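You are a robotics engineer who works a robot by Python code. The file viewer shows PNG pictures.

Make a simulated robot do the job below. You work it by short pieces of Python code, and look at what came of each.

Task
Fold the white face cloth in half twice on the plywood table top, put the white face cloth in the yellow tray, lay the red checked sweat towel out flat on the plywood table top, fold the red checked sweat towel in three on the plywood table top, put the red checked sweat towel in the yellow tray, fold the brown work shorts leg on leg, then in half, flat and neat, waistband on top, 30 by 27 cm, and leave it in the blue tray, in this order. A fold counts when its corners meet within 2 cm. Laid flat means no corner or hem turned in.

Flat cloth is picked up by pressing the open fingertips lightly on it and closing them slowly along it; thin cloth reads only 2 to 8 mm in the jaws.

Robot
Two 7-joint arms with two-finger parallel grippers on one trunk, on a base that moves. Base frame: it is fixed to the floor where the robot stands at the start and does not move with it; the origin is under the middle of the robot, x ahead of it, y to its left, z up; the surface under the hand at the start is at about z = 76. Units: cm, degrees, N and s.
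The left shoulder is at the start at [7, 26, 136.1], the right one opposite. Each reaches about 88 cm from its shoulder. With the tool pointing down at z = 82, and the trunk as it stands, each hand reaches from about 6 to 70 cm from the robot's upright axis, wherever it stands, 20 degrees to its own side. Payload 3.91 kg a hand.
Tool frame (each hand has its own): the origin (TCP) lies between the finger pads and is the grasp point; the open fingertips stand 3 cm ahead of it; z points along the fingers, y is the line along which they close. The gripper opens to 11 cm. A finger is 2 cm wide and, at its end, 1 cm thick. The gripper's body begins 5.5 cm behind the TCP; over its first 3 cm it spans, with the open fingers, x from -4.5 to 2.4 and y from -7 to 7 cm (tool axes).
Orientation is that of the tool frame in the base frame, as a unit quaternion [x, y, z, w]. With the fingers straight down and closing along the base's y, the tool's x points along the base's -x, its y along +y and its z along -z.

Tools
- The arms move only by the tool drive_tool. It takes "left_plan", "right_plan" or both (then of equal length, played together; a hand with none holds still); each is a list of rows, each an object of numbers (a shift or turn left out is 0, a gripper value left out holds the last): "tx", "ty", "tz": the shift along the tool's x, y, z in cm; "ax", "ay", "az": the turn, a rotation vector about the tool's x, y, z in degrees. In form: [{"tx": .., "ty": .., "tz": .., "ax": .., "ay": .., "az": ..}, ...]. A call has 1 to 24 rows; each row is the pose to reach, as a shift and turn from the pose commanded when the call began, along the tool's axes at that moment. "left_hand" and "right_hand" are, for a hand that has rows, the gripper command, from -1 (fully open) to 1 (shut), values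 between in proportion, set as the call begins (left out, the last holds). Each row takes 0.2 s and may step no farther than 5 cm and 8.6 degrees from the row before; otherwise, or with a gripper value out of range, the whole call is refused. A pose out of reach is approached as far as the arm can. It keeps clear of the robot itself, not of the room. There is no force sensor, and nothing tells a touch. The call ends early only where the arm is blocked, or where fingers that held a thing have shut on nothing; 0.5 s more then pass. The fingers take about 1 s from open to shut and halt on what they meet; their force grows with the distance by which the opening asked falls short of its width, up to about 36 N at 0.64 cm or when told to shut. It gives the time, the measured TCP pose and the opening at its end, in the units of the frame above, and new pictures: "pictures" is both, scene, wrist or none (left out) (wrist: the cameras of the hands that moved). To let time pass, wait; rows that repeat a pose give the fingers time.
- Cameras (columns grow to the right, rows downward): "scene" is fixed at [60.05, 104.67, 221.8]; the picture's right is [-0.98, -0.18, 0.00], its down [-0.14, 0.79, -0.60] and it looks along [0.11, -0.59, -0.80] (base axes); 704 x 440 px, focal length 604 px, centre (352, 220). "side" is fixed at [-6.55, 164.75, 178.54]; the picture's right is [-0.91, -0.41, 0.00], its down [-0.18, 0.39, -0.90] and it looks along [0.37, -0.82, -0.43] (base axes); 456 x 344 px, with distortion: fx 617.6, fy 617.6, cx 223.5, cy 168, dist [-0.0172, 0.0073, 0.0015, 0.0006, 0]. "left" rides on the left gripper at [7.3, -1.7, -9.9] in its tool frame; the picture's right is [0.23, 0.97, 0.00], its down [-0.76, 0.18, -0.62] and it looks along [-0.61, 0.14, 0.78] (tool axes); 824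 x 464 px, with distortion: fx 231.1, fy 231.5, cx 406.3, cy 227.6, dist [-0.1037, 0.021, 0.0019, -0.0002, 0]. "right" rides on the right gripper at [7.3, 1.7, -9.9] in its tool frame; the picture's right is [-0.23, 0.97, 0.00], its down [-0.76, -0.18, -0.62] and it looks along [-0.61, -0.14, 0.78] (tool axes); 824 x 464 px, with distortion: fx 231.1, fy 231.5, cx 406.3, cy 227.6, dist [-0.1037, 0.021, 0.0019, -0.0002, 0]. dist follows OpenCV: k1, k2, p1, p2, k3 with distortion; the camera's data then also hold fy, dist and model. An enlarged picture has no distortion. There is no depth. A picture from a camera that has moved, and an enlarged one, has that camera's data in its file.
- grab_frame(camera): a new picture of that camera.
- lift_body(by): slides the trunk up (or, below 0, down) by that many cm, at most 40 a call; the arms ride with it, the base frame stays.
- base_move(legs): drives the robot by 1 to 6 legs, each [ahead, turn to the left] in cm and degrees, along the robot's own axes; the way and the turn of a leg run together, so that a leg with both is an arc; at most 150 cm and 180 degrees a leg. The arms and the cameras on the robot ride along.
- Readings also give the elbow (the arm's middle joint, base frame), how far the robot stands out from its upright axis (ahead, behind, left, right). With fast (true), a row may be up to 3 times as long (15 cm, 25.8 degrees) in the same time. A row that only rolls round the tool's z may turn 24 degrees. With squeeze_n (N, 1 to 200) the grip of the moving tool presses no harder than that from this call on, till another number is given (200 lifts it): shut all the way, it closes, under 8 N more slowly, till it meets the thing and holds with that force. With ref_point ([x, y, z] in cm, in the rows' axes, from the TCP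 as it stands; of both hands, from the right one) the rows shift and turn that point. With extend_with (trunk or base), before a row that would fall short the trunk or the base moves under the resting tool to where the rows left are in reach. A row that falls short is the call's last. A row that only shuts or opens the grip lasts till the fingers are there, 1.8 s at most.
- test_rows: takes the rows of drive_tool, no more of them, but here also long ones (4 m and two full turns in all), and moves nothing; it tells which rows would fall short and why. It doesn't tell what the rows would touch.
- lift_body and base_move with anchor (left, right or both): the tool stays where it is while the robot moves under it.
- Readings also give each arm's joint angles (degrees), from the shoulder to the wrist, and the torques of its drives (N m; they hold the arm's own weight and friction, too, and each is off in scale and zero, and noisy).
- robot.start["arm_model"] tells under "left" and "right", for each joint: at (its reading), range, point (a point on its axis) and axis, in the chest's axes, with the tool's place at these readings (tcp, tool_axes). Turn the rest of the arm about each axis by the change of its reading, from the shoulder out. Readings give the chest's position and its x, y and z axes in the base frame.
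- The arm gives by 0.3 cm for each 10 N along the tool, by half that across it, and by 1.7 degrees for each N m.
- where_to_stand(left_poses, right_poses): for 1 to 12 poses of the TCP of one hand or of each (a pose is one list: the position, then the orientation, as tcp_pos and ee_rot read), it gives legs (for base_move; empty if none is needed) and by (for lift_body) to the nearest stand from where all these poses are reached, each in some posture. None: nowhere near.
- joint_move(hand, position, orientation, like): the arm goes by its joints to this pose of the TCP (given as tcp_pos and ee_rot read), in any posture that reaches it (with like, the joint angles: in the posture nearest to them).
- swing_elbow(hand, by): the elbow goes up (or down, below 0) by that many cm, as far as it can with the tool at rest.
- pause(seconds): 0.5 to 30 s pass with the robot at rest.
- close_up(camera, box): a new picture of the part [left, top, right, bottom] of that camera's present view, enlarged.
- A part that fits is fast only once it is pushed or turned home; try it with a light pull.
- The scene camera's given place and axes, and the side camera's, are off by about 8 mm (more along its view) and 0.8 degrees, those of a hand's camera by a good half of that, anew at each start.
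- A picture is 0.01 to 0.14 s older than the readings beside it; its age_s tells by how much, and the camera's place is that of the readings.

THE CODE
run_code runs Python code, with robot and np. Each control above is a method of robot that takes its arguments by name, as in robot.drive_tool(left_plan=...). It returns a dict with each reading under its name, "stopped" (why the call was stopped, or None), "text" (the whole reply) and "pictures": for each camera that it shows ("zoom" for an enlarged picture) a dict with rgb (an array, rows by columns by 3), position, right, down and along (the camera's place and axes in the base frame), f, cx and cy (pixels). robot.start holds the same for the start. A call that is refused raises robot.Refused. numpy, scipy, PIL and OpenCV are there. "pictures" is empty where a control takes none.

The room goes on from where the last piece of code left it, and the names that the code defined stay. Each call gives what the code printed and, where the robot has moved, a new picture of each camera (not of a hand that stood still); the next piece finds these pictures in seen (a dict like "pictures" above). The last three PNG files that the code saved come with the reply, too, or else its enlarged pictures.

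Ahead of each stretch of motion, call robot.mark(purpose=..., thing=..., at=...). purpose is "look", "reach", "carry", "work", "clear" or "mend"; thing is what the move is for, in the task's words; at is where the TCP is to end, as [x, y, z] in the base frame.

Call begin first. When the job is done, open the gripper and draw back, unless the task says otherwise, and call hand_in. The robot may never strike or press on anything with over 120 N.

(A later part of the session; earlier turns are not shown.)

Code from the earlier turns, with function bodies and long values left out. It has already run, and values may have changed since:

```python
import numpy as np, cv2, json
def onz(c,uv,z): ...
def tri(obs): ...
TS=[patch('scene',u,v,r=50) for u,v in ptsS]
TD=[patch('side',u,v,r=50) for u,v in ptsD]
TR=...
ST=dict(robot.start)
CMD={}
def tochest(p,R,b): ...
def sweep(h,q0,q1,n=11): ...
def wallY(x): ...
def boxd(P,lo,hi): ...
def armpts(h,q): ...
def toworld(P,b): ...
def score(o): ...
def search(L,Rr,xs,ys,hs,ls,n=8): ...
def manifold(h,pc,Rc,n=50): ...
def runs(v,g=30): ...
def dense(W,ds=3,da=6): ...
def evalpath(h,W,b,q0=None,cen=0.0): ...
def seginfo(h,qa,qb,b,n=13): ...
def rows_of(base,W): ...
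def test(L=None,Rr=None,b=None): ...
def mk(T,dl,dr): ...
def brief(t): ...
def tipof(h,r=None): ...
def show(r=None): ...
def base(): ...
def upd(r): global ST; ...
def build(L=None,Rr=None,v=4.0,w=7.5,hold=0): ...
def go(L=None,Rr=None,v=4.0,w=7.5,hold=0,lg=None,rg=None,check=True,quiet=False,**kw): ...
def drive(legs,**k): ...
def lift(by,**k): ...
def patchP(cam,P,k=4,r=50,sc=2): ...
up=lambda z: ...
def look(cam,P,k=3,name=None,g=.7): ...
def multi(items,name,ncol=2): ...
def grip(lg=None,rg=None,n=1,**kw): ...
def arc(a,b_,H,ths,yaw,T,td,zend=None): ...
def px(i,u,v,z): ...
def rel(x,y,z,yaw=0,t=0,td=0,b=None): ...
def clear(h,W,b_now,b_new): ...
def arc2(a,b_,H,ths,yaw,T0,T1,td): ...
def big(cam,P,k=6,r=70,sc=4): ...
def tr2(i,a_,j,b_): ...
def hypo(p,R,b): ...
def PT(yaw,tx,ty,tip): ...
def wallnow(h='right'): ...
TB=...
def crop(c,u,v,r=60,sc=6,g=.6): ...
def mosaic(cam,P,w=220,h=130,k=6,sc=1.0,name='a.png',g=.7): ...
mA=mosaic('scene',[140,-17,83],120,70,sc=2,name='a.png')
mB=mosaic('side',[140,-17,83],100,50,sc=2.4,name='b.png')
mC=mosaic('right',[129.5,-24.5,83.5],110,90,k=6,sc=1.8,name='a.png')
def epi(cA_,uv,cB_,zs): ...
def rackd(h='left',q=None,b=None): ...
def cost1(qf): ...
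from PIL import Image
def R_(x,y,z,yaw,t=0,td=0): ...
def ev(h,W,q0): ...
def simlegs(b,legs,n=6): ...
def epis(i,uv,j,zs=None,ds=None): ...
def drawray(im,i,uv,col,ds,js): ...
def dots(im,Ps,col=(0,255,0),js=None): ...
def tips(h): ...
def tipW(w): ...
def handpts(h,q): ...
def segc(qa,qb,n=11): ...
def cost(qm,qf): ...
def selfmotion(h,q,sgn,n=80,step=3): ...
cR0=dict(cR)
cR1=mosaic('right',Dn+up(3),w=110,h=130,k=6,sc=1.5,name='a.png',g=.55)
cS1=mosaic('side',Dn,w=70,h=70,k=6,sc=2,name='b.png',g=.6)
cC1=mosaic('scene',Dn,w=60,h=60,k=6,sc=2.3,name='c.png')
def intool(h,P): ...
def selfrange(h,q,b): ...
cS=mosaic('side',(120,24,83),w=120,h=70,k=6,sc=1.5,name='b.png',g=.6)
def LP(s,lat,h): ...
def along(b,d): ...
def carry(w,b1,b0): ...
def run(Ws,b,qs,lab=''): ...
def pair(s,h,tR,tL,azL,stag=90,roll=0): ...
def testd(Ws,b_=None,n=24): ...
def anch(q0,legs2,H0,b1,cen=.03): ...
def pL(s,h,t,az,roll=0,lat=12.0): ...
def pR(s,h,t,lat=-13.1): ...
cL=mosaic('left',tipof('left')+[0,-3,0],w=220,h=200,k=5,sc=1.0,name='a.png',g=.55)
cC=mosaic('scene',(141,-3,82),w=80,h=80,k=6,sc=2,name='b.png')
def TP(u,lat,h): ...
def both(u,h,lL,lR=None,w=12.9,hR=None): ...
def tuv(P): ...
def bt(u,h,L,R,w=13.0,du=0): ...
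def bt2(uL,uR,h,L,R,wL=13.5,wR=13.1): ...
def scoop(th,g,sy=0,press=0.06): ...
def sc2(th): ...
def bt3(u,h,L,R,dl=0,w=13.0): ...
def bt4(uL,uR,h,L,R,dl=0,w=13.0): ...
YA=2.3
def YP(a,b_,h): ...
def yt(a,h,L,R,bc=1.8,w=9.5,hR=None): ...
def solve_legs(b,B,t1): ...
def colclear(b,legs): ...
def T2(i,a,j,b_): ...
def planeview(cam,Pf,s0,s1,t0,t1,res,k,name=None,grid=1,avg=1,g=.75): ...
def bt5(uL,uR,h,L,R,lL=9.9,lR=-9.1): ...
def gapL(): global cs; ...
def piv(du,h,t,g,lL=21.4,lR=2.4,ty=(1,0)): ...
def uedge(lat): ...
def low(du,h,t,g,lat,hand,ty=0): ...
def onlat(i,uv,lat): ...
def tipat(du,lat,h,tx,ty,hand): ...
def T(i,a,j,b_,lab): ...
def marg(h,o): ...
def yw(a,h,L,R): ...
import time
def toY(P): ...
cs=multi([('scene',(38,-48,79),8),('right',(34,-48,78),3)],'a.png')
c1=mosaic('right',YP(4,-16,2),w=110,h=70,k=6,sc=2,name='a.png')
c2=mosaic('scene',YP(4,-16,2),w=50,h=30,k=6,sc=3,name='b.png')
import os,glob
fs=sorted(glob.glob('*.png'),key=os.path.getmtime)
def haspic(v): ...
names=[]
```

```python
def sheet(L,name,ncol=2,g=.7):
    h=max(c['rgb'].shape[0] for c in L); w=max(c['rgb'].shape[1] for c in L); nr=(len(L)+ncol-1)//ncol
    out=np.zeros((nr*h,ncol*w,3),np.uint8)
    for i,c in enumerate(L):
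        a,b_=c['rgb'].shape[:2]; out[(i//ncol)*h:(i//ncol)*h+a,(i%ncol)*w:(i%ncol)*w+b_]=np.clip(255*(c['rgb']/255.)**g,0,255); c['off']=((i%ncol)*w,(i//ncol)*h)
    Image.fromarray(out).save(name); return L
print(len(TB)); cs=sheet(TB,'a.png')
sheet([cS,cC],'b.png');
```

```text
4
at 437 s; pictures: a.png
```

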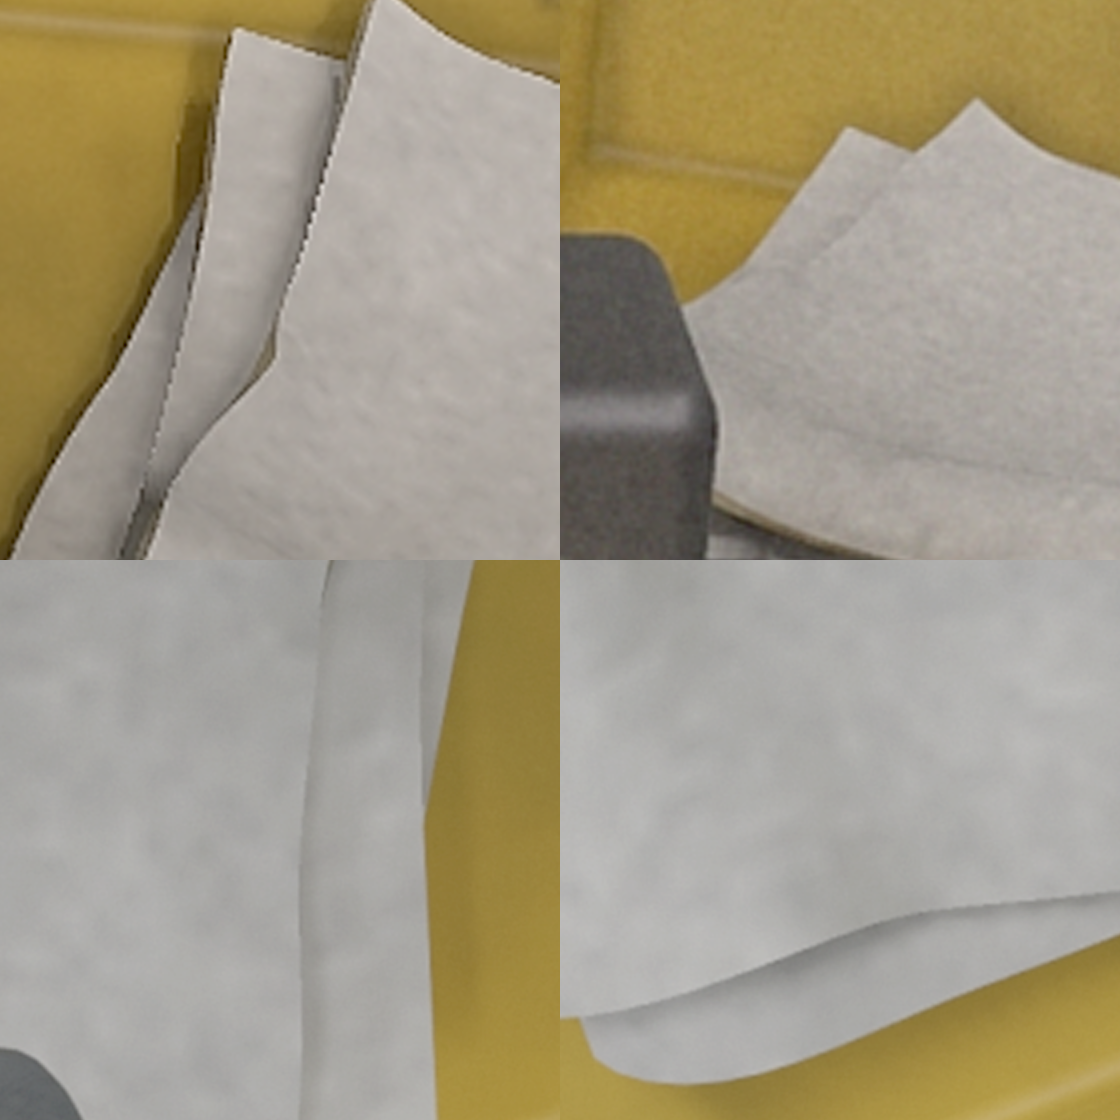

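```python
for a_,b_ in [((380,-3),(977,98)),((235,30),(848,127))]:
    P,e=tr2(0,a_,1,b_); print(toY(P).round(2),e)
cs=sheet(TS[:4],'a.png'); cs=sheet(TR[:4],'b.png'); cs=sheet(TD[:4],'c.png')
for a_,b_ in [((436,214),(450,406)),((341,238),(411,599))]:
    P,e=tri([(c2,a_),(c1,b_)]); print(toY(P).round(2),e)
```

```text
[  6.68 -16.44   2.9 ] 0.02
[  8.62 -16.29   2.13] 0.02
[  4.45 -16.26   3.03] [np.float64(0.07707906344239655), np.float64(0.07707906344238741)]
[  6.2  -15.53   2.89] [np.float64(0.07791091585219108), np.float64(0.07791091585221625)]
at 437 s; pictures: a.png, b.png, c.png
```

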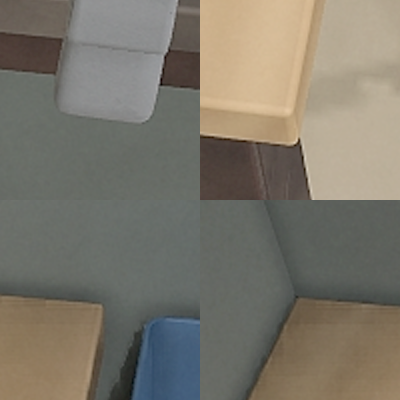

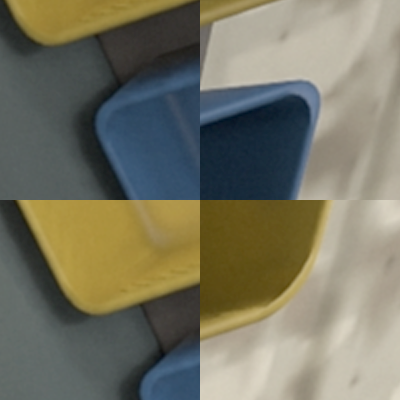

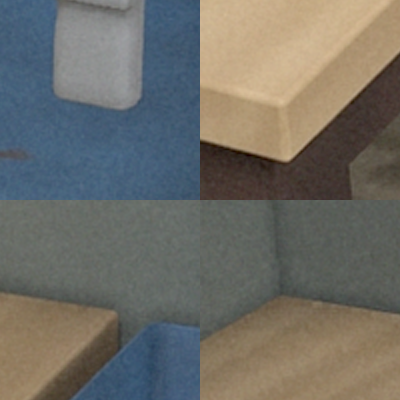

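```python
for a_,b_ in [((432,218),(471,396)),((332.5,240.5),(423,590))]:
    P,e=tri([(c2,a_),(c1,b_)]); print(toY(P).round(2),e)
LA,RA=(-26,7),(-31,8)
W1=[(yw(-8.5,1.55,LA,RA)[0],yw(-7.9,2.6,LA,RA)[1]),(yw(-9.0,1.9,LA,RA)[0],yw(-8.9,2.9,LA,RA)[1]),(yw(-10.6,4.6,LA,RA)[0],yw(-10.8,5.4,LA,RA)[1]),(yw(-11.5,9,LA,RA)[0],yw(-11.5,9.5,(0,0),(-27,8))[1])]
print(testd(W1))
run([(CMD['left'],CMD['right'])]+W1,base(),[ST['left_joint angles'],ST['right_joint angles']])
robot.mark(purpose='clear',thing='red checked sweat towel',at=[float(x) for x in W1[-1][0][0]])
grip(1.7,1.7,squeeze_n=200)
go([w[0] for w in W1],[w[1] for w in W1],v=[.5,.6,1.2,2.5],w=4)
cs=multi([('scene',(30,-33,77),4),('side',(30,-33,77),4),('left',(25,-20,78),2.5),('right',(27,-46,79),2.5)],'a.png')
```

```text
[  4.49 -16.32   2.87] [np.float64(0.08225137093134181), np.float64(0.08225137093135919)]
[  6.33 -15.59   2.73] [np.float64(0.0879079596384376), np.float64(0.08790795963840836)]
left hand would fall short: row 1, 2, 3, 4 (row 1: the arm would meet the robot's body; short by 0.8 cm and 0.0 degrees; the last pose is in reach with the trunk moved by -5.0 cm; with extend_with the robot looks for a place from which the rows are in reach)
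 l (0.0, 12, 33, 7) [ 29 -11 -76  75 -24 -93  41] el [ 20.   9. 108.] rack 97.4
 r (0.0, 29, 11, 18) [  7  23  -9  98 -55 -60 -52] el [-18. -35. 105.] rack 
l tip [ 23.32 -22.86  77.68] err [-0.02 -0.09 -0.01] [ 0.2 -0.  -0.2] gap 1.7 q [ 33 -11 -84  58 -21 -76  44] el [21.1, 7.3, 108.8]
r tip [ 24.97 -42.54  78.63] err [ 0.04 -0.1  -0.07] [-0.2  0.  -0.1] gap 1.7 q [  9  20 -18  81 -27 -47 -74] el [-15.4, -33.5, 104.2]
t 438.1 base (-10.2, 7.1, -29.6, 3.1) stopped None
NOT MOVED 8 left hand would fall short: row 2, 3, 4, 5, 6, 7, 8 (row 2: the arm would meet the robot's body; short by 0.3 cm and 0.0 degrees; the last pose is in reach with the trunk moved by -5.0 cm; with extend_with the robot looks for a place from which the rows are in reach)
Traceback (most recent call last):
  File "code260", line 9, in <module>
    go([w[0] for w in W1],[w[1] for w in W1],v=[.5,.6,1.2,2.5],w=4)
    ~~^^^^^^^^^^^^^^^^^^^^^^^^^^^^^^^^^^^^^^^^^^^^^^^^^^^^^^^^^^^^^
  File "code18", line 33, in go
    if 'short' in t: print('NOT MOVED',N,t); raise RuntimeError('short')
                                             ^^^^^^^^^^^^^^^^^^^^^^^^^^^
RuntimeError: short
at 438 s; pictures: scene, right, left, side
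```

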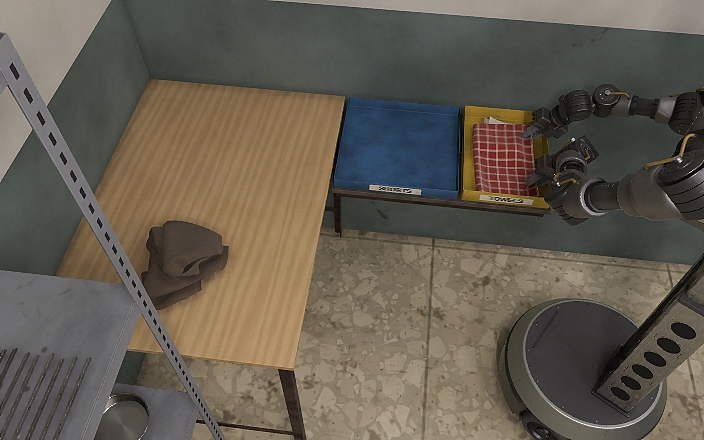

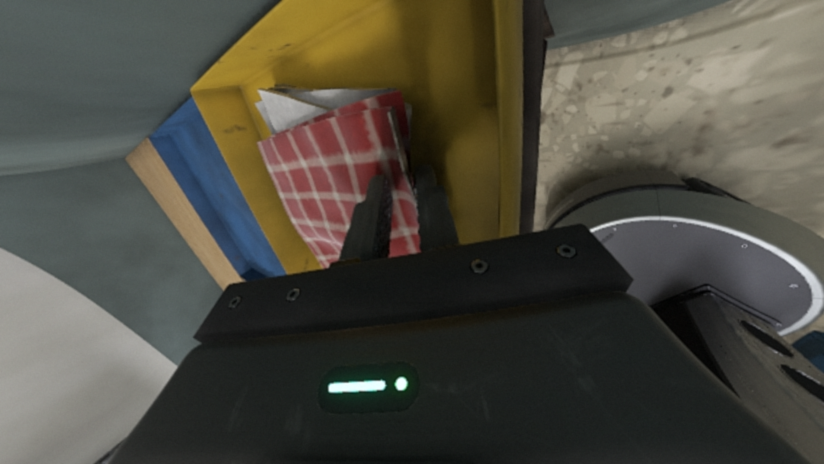

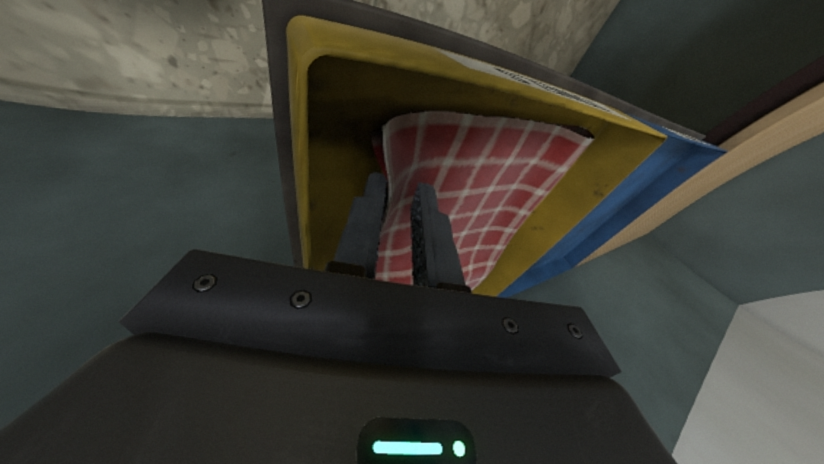

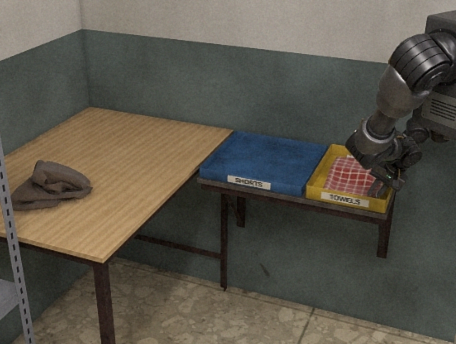

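```python
def Lp(a,b_,h,tx,ty): return PT(270+YA,tx,ty,YP(a,b_,h))
for lab,WL in [('A',[Lp(-8.6,11.7,1.6,-24,11),Lp(-9.3,11.9,2.0,-22,14),Lp(-10.5,12.5,4.6,-21,17),Lp(-11,14,9,-18,20)]),
           ('B',[Lp(-8.6,11.7,1.6,-22,9),Lp(-9.5,11.9,2.0,-19,11),Lp(-10.7,12.5,4.6,-17,13),Lp(-11,14,9,-14,16)])]:
    Wt=[(l,w[1]) for l,w in zip(WL,W1)]
    print(lab,testd(Wt)); run([(CMD['left'],CMD['right'])]+Wt,base(),[ST['left_joint angles'],ST['right_joint angles']])
    globals()['W'+lab]=Wt
```

```text
A every row is in reach
 l (0.0, 12, 33, 7) [ 27   2 -75  91 -25 -81  44] el [ 23.  16. 106.] rack 91.8
 r (0.0, 29, 11, 18) [  7  23  -9  98 -55 -60 -52] el [-18. -35. 105.] rack 
B every row is in reach
 l (0.0, 12, 33, 7) [ 22  -2 -62  88 -35 -84  40] el [ 20.  15. 105.] rack 94.7
 r (0.0, 29, 11, 18) [  7  23  -9  98 -55 -60 -52] el [-18. -35. 105.] rack
at 438 s; pictures: scene, side
```

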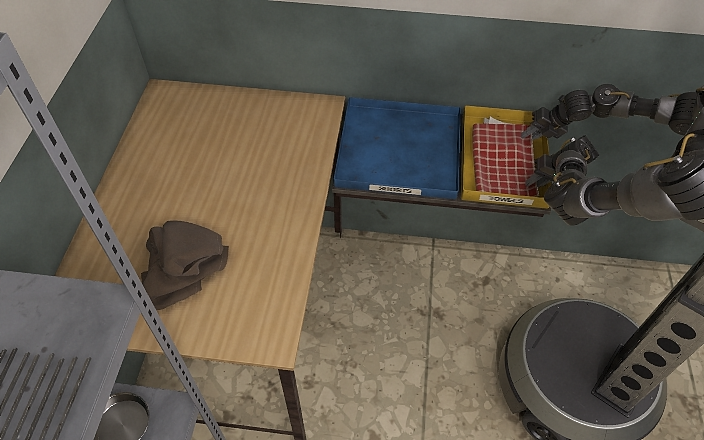

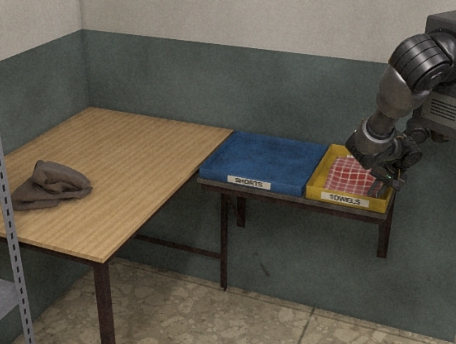

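```python
robot.mark(purpose='clear',thing='red checked sweat towel',at=[float(x) for x in WB[-1][0][0]])
go([w[0] for w in WB],[w[1] for w in WB],v=[.5,.6,1.2,2.5],w=4)
cs=multi([('scene',(30,-33,77),4),('side',(30,-33,77),4),('left',(25,-20,78),2.5),('right',(27,-46,79),2.5)],'a.png')
```

```text
l tip [ 20.07 -20.64  85.13] err [-0.07 -0.1  -0.07] [ 0.2  0.1 -0.2] gap 1.7 q [ 22  -2 -62  88 -35 -84  40] el [19.9, 15.0, 104.7]
r tip [ 20.51 -42.77  85.61] err [-0.03 -0.18 -0.09] [ 0.2 -0.3  0. ] gap 1.7 q [  7  22  -6  98 -55 -61 -55] el [-17.5, -34.2, 104.5]
t 440.3 base (-10.2, 7.0, -29.6, 3.1) stopped None
at 440 s; pictures: scene, right, left, side, a.png
```

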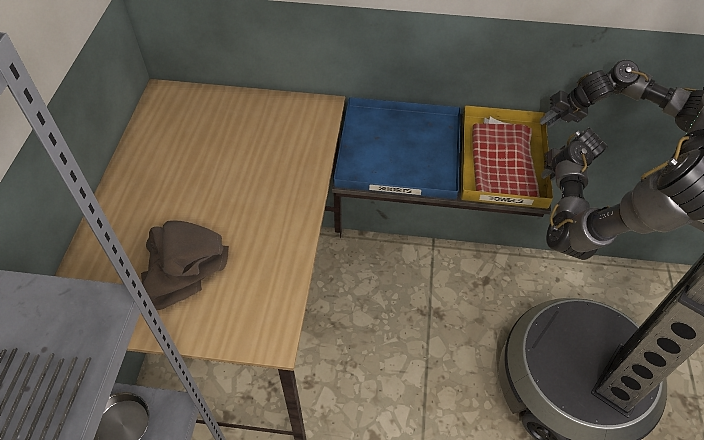

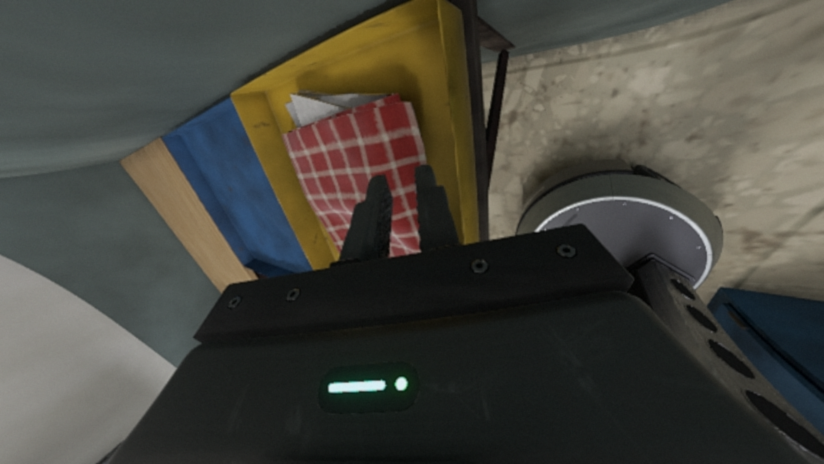

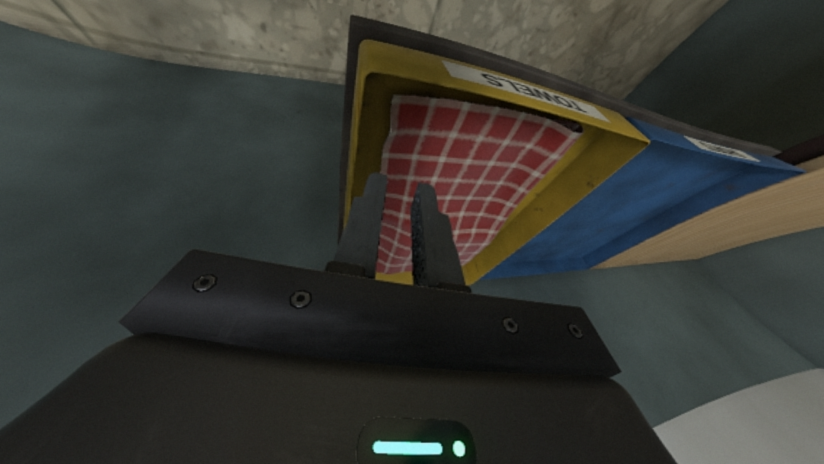

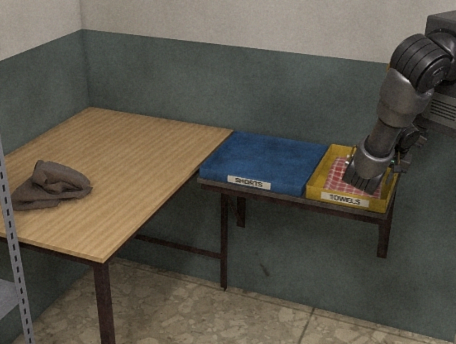

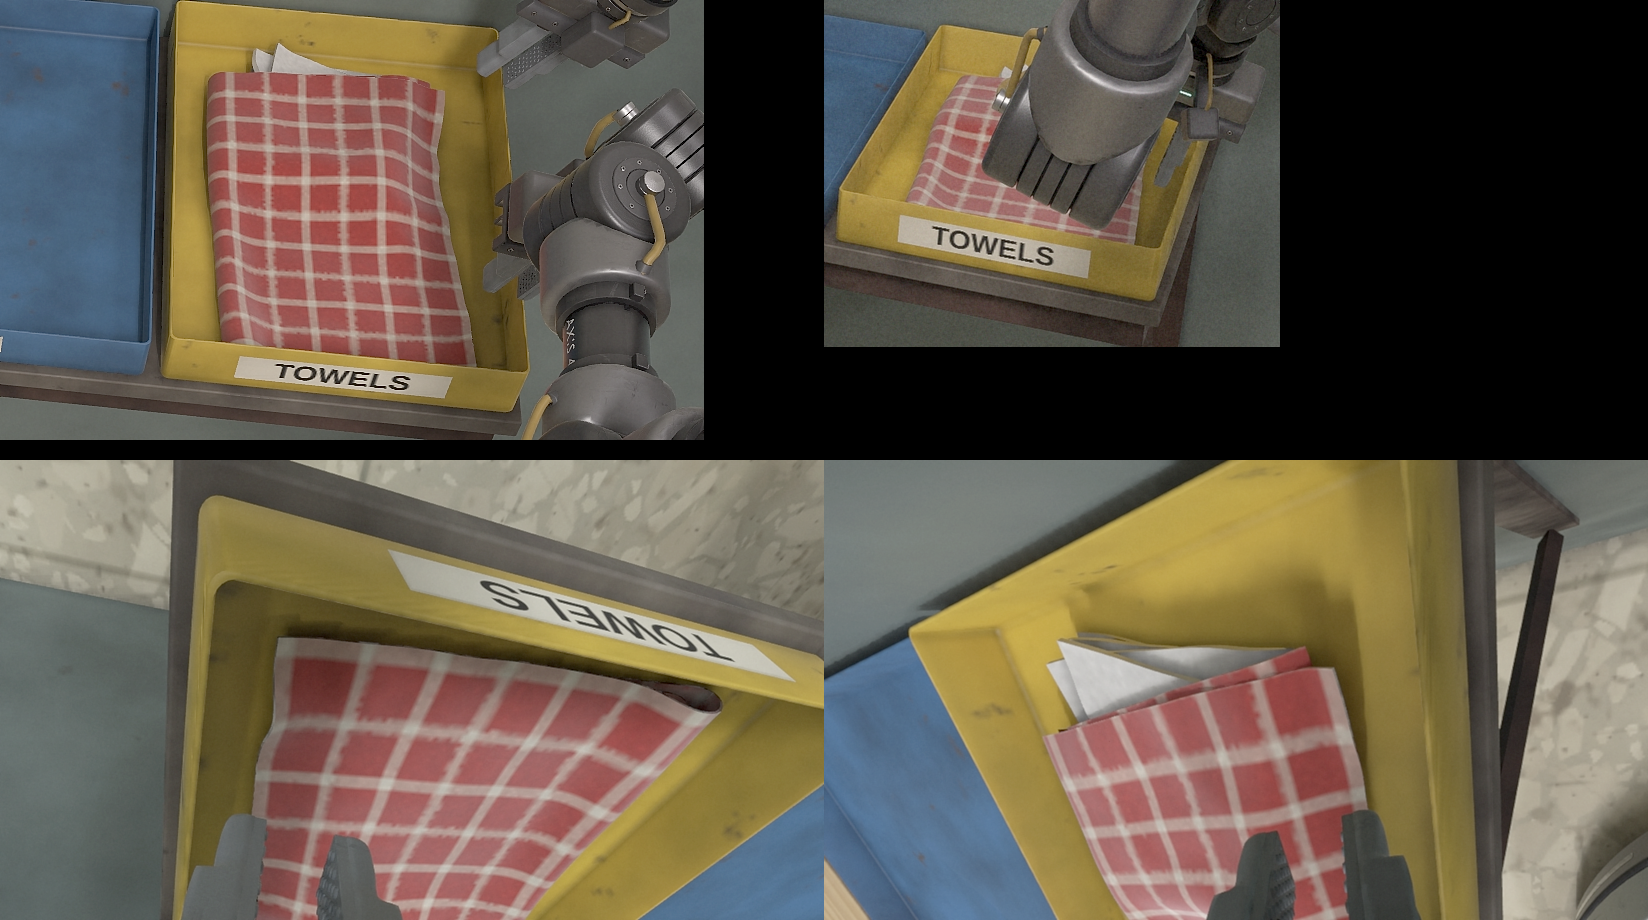

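```python
d1=mosaic('right',YP(5,-16,2),w=70,h=50,k=6,sc=2.5,name='a.png')
d2=mosaic('right',YP(-8,-13,2),w=70,h=50,k=6,sc=2.0,name=None)
d3=mosaic('scene',YP(-8,-13,2),w=35,h=25,k=6,sc=4,name=None)
d4=mosaic('scene',YP(5,-16,2),w=35,h=25,k=6,sc=4,name=None)
d5=mosaic('left',YP(8,16,1),w=70,h=50,k=6,sc=2,name=None)
cs=sheet([d2,d3,d4,d5],'b.png')
```

```text
at 440 s; pictures: a.png, b.png
```

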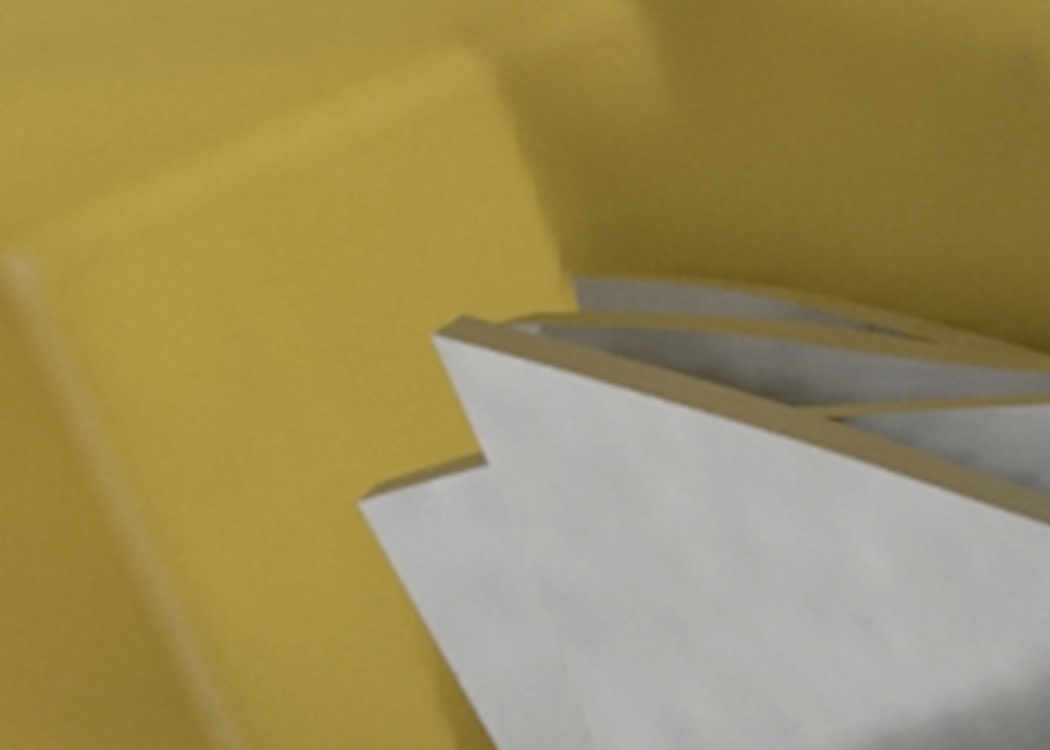

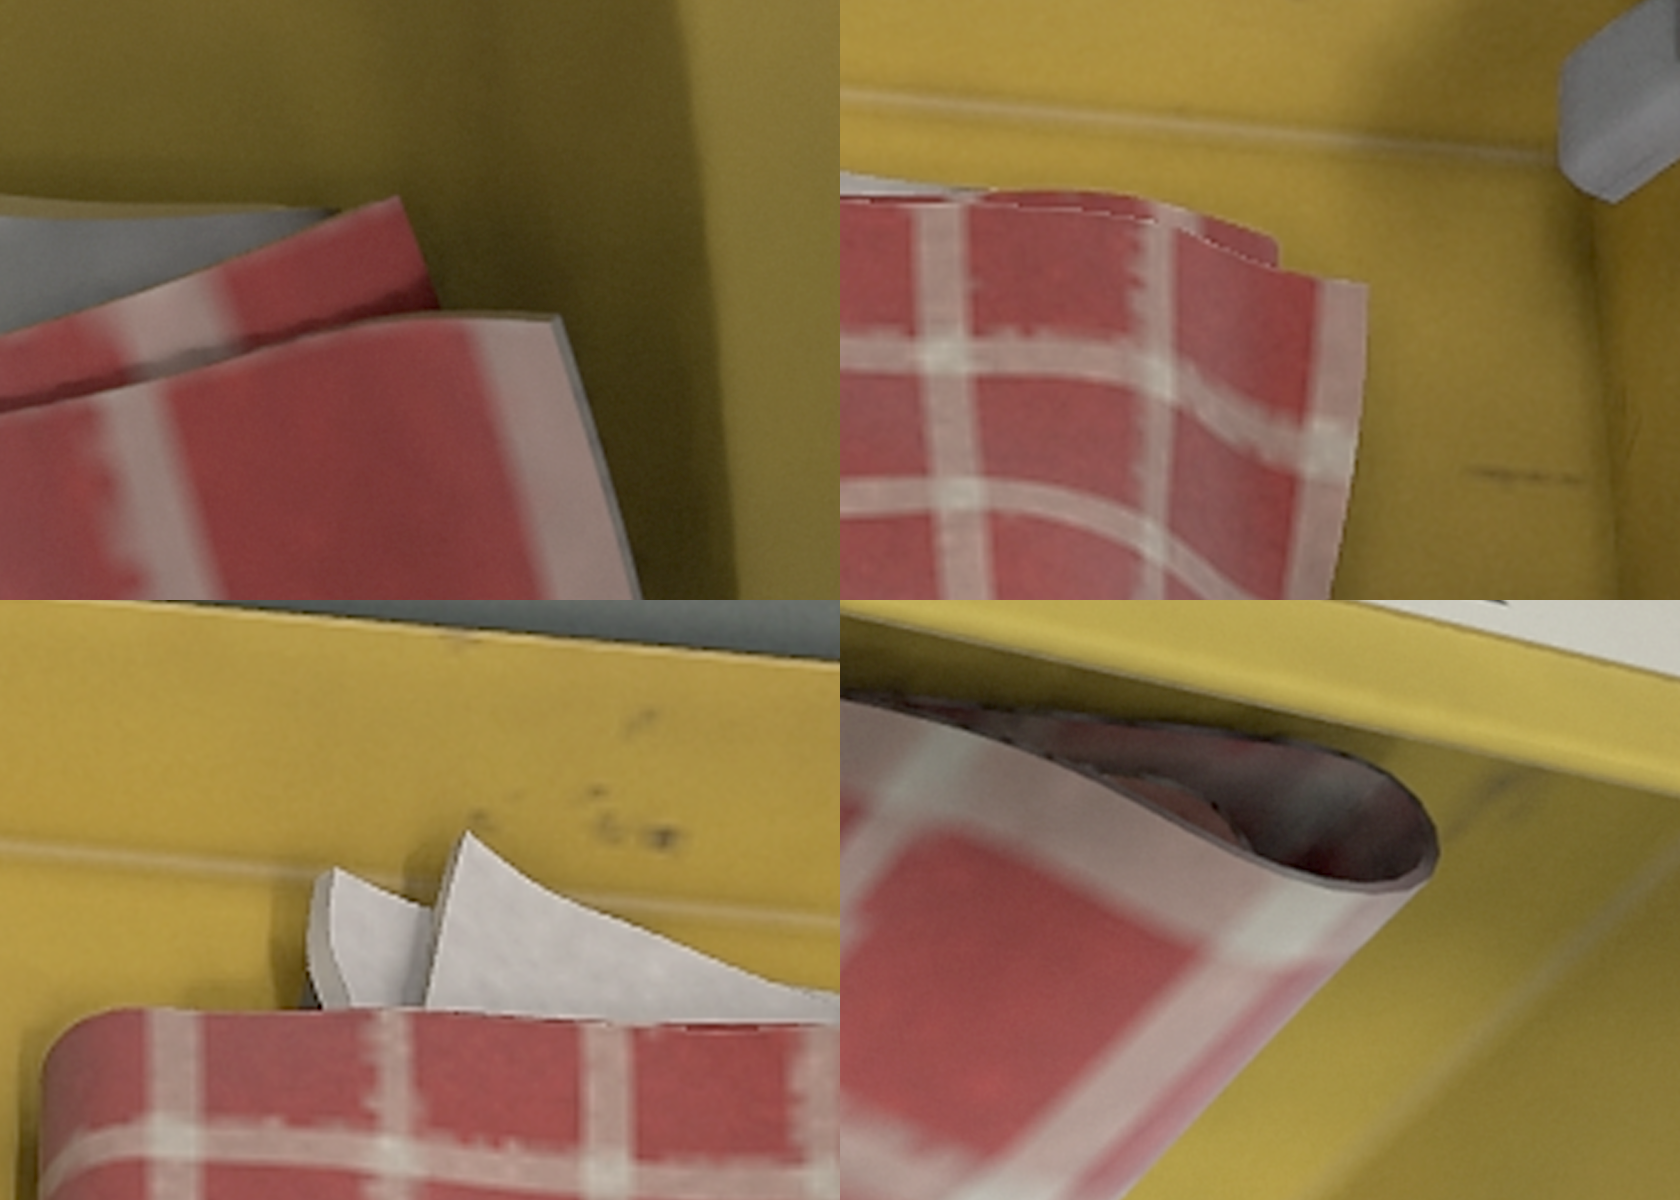

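```python
for lab,a_,b_ in [('towel top R',(558,315),(1368,285)),('crease R',(400,197),(1277,243))]:
    P,e=tr2(0,a_,1,b_); print(lab,toY(P).round(2),e)
for lab,a_,b_ in [('fc1',(464,833-600),(448,324)),('fc2',(326,873-600),(370,490))]:
    P,e=tri([(d4,a_),(d1,b_)]); print(lab,toY(P).round(2),np.round(e,2))
for lab,a_,b_ in [('fc1',(471,396),(448,324)),('fc2',(423,590),(370,490)),('fc3',(582,402),(490,328)),('fc4',(679,351),(572,279))]:
    P,e=tri([(c1,a_),(d1,b_)]); print(lab,toY(P).round(2),np.round(e,2))
print(toY(d1['position']),toY(c1['position']))
for z in (0.3,0.6,1,1.5,2): print(z,toY(onz(d1,(572,279),76.2+z)).round(2),toY(onz(d1,(490,328),76.2+z)).round(2))
for z in (0.3,0.8,1.3): print(z,[toY(px(3,*uv,76.2+z)).round(1) for uv in [(1437,850),(1213,803),(1250,845)]])
```

```text
towel top R [ -9.35 -12.77   2.66] 0.04
crease R [ -8.2  -13.64   2.44] 0.06
fc1 [  4.52 -16.34   2.91] [0.1 0.1]
fc2 [  6.41 -15.63   2.59] [0.08 0.08]
fc1 [  4.68 -16.3    2.7 ] [0. 0.]
fc2 [  6.01 -15.52   2.81] [0.02 0.02]
fc3 [  6.28 -16.48   1.13] [0.01 0.01]
fc4 [  6.1  -16.7    0.42] [0.01 0.01]
[-19.06 -13.1   20.99] [-15.42 -12.97  13.57]
0.3 [  6.25 -16.71   0.3 ] [  7.34 -16.6    0.3 ]
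0.6 [  5.88 -16.66   0.6 ] [  6.96 -16.55   0.6 ]
1 [  5.39 -16.59   1.  ] [  6.45 -16.49   1.  ]
1.5 [  4.78 -16.5    1.5 ] [  5.81 -16.4    1.5 ]
2 [  4.17 -16.42   2.  ] [  5.17 -16.32   2.  ]
0.3 [array([10.2, 16.3,  0.3]), array([ 7.6, 16.3,  0.3]), array([ 8.3, 16.1,  0.3])]
0.8 [array([ 9.5, 16.5,  0.8]), array([ 7. , 16.6,  0.8]), array([ 7.7, 16.3,  0.8])]
1.3 [array([ 8.8, 16.8,  1.3]), array([ 6.4, 16.8,  1.3]), array([ 7. , 16.5,  1.3])]
at 440 s; pictures: none, as the robot has not moved
```

View /workdir/runs/start0/o.png

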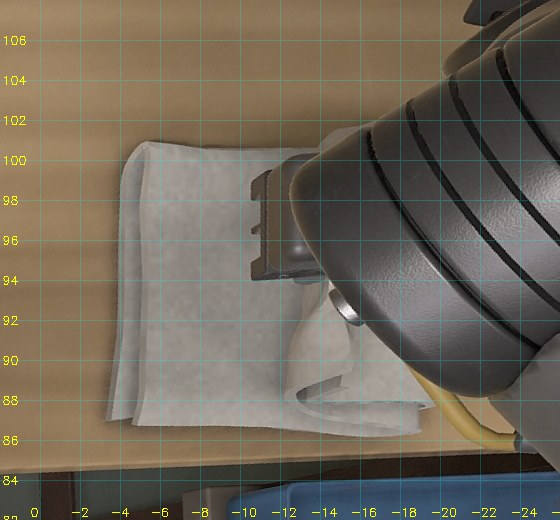

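```python
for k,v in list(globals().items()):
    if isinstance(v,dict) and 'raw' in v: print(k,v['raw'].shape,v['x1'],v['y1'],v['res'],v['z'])
sc_=[(k,round(float(v),2)) for k,v in globals().items() if isinstance(v,(int,float,np.floating)) and not isinstance(v,bool)]
print(sc_)
sheet([mA,mB,cS1,cC1],'a.png'); sheet([cR0,cR1,cL,mC],'b.png');
```

```text
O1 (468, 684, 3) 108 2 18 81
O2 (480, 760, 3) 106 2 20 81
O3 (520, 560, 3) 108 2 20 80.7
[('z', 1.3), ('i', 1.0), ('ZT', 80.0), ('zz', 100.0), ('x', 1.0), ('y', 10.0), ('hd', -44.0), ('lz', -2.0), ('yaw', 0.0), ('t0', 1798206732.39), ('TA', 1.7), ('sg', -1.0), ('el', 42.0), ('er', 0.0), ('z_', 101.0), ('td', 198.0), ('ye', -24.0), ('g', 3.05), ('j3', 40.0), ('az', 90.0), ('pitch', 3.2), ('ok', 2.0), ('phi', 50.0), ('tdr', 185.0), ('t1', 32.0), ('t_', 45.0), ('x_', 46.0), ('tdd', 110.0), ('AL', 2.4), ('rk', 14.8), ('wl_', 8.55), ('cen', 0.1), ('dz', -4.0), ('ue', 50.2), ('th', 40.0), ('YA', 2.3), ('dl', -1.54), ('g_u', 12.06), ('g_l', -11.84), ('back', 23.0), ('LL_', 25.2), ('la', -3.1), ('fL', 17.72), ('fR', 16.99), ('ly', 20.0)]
at 440 s; pictures: none, as the robot has not moved
```

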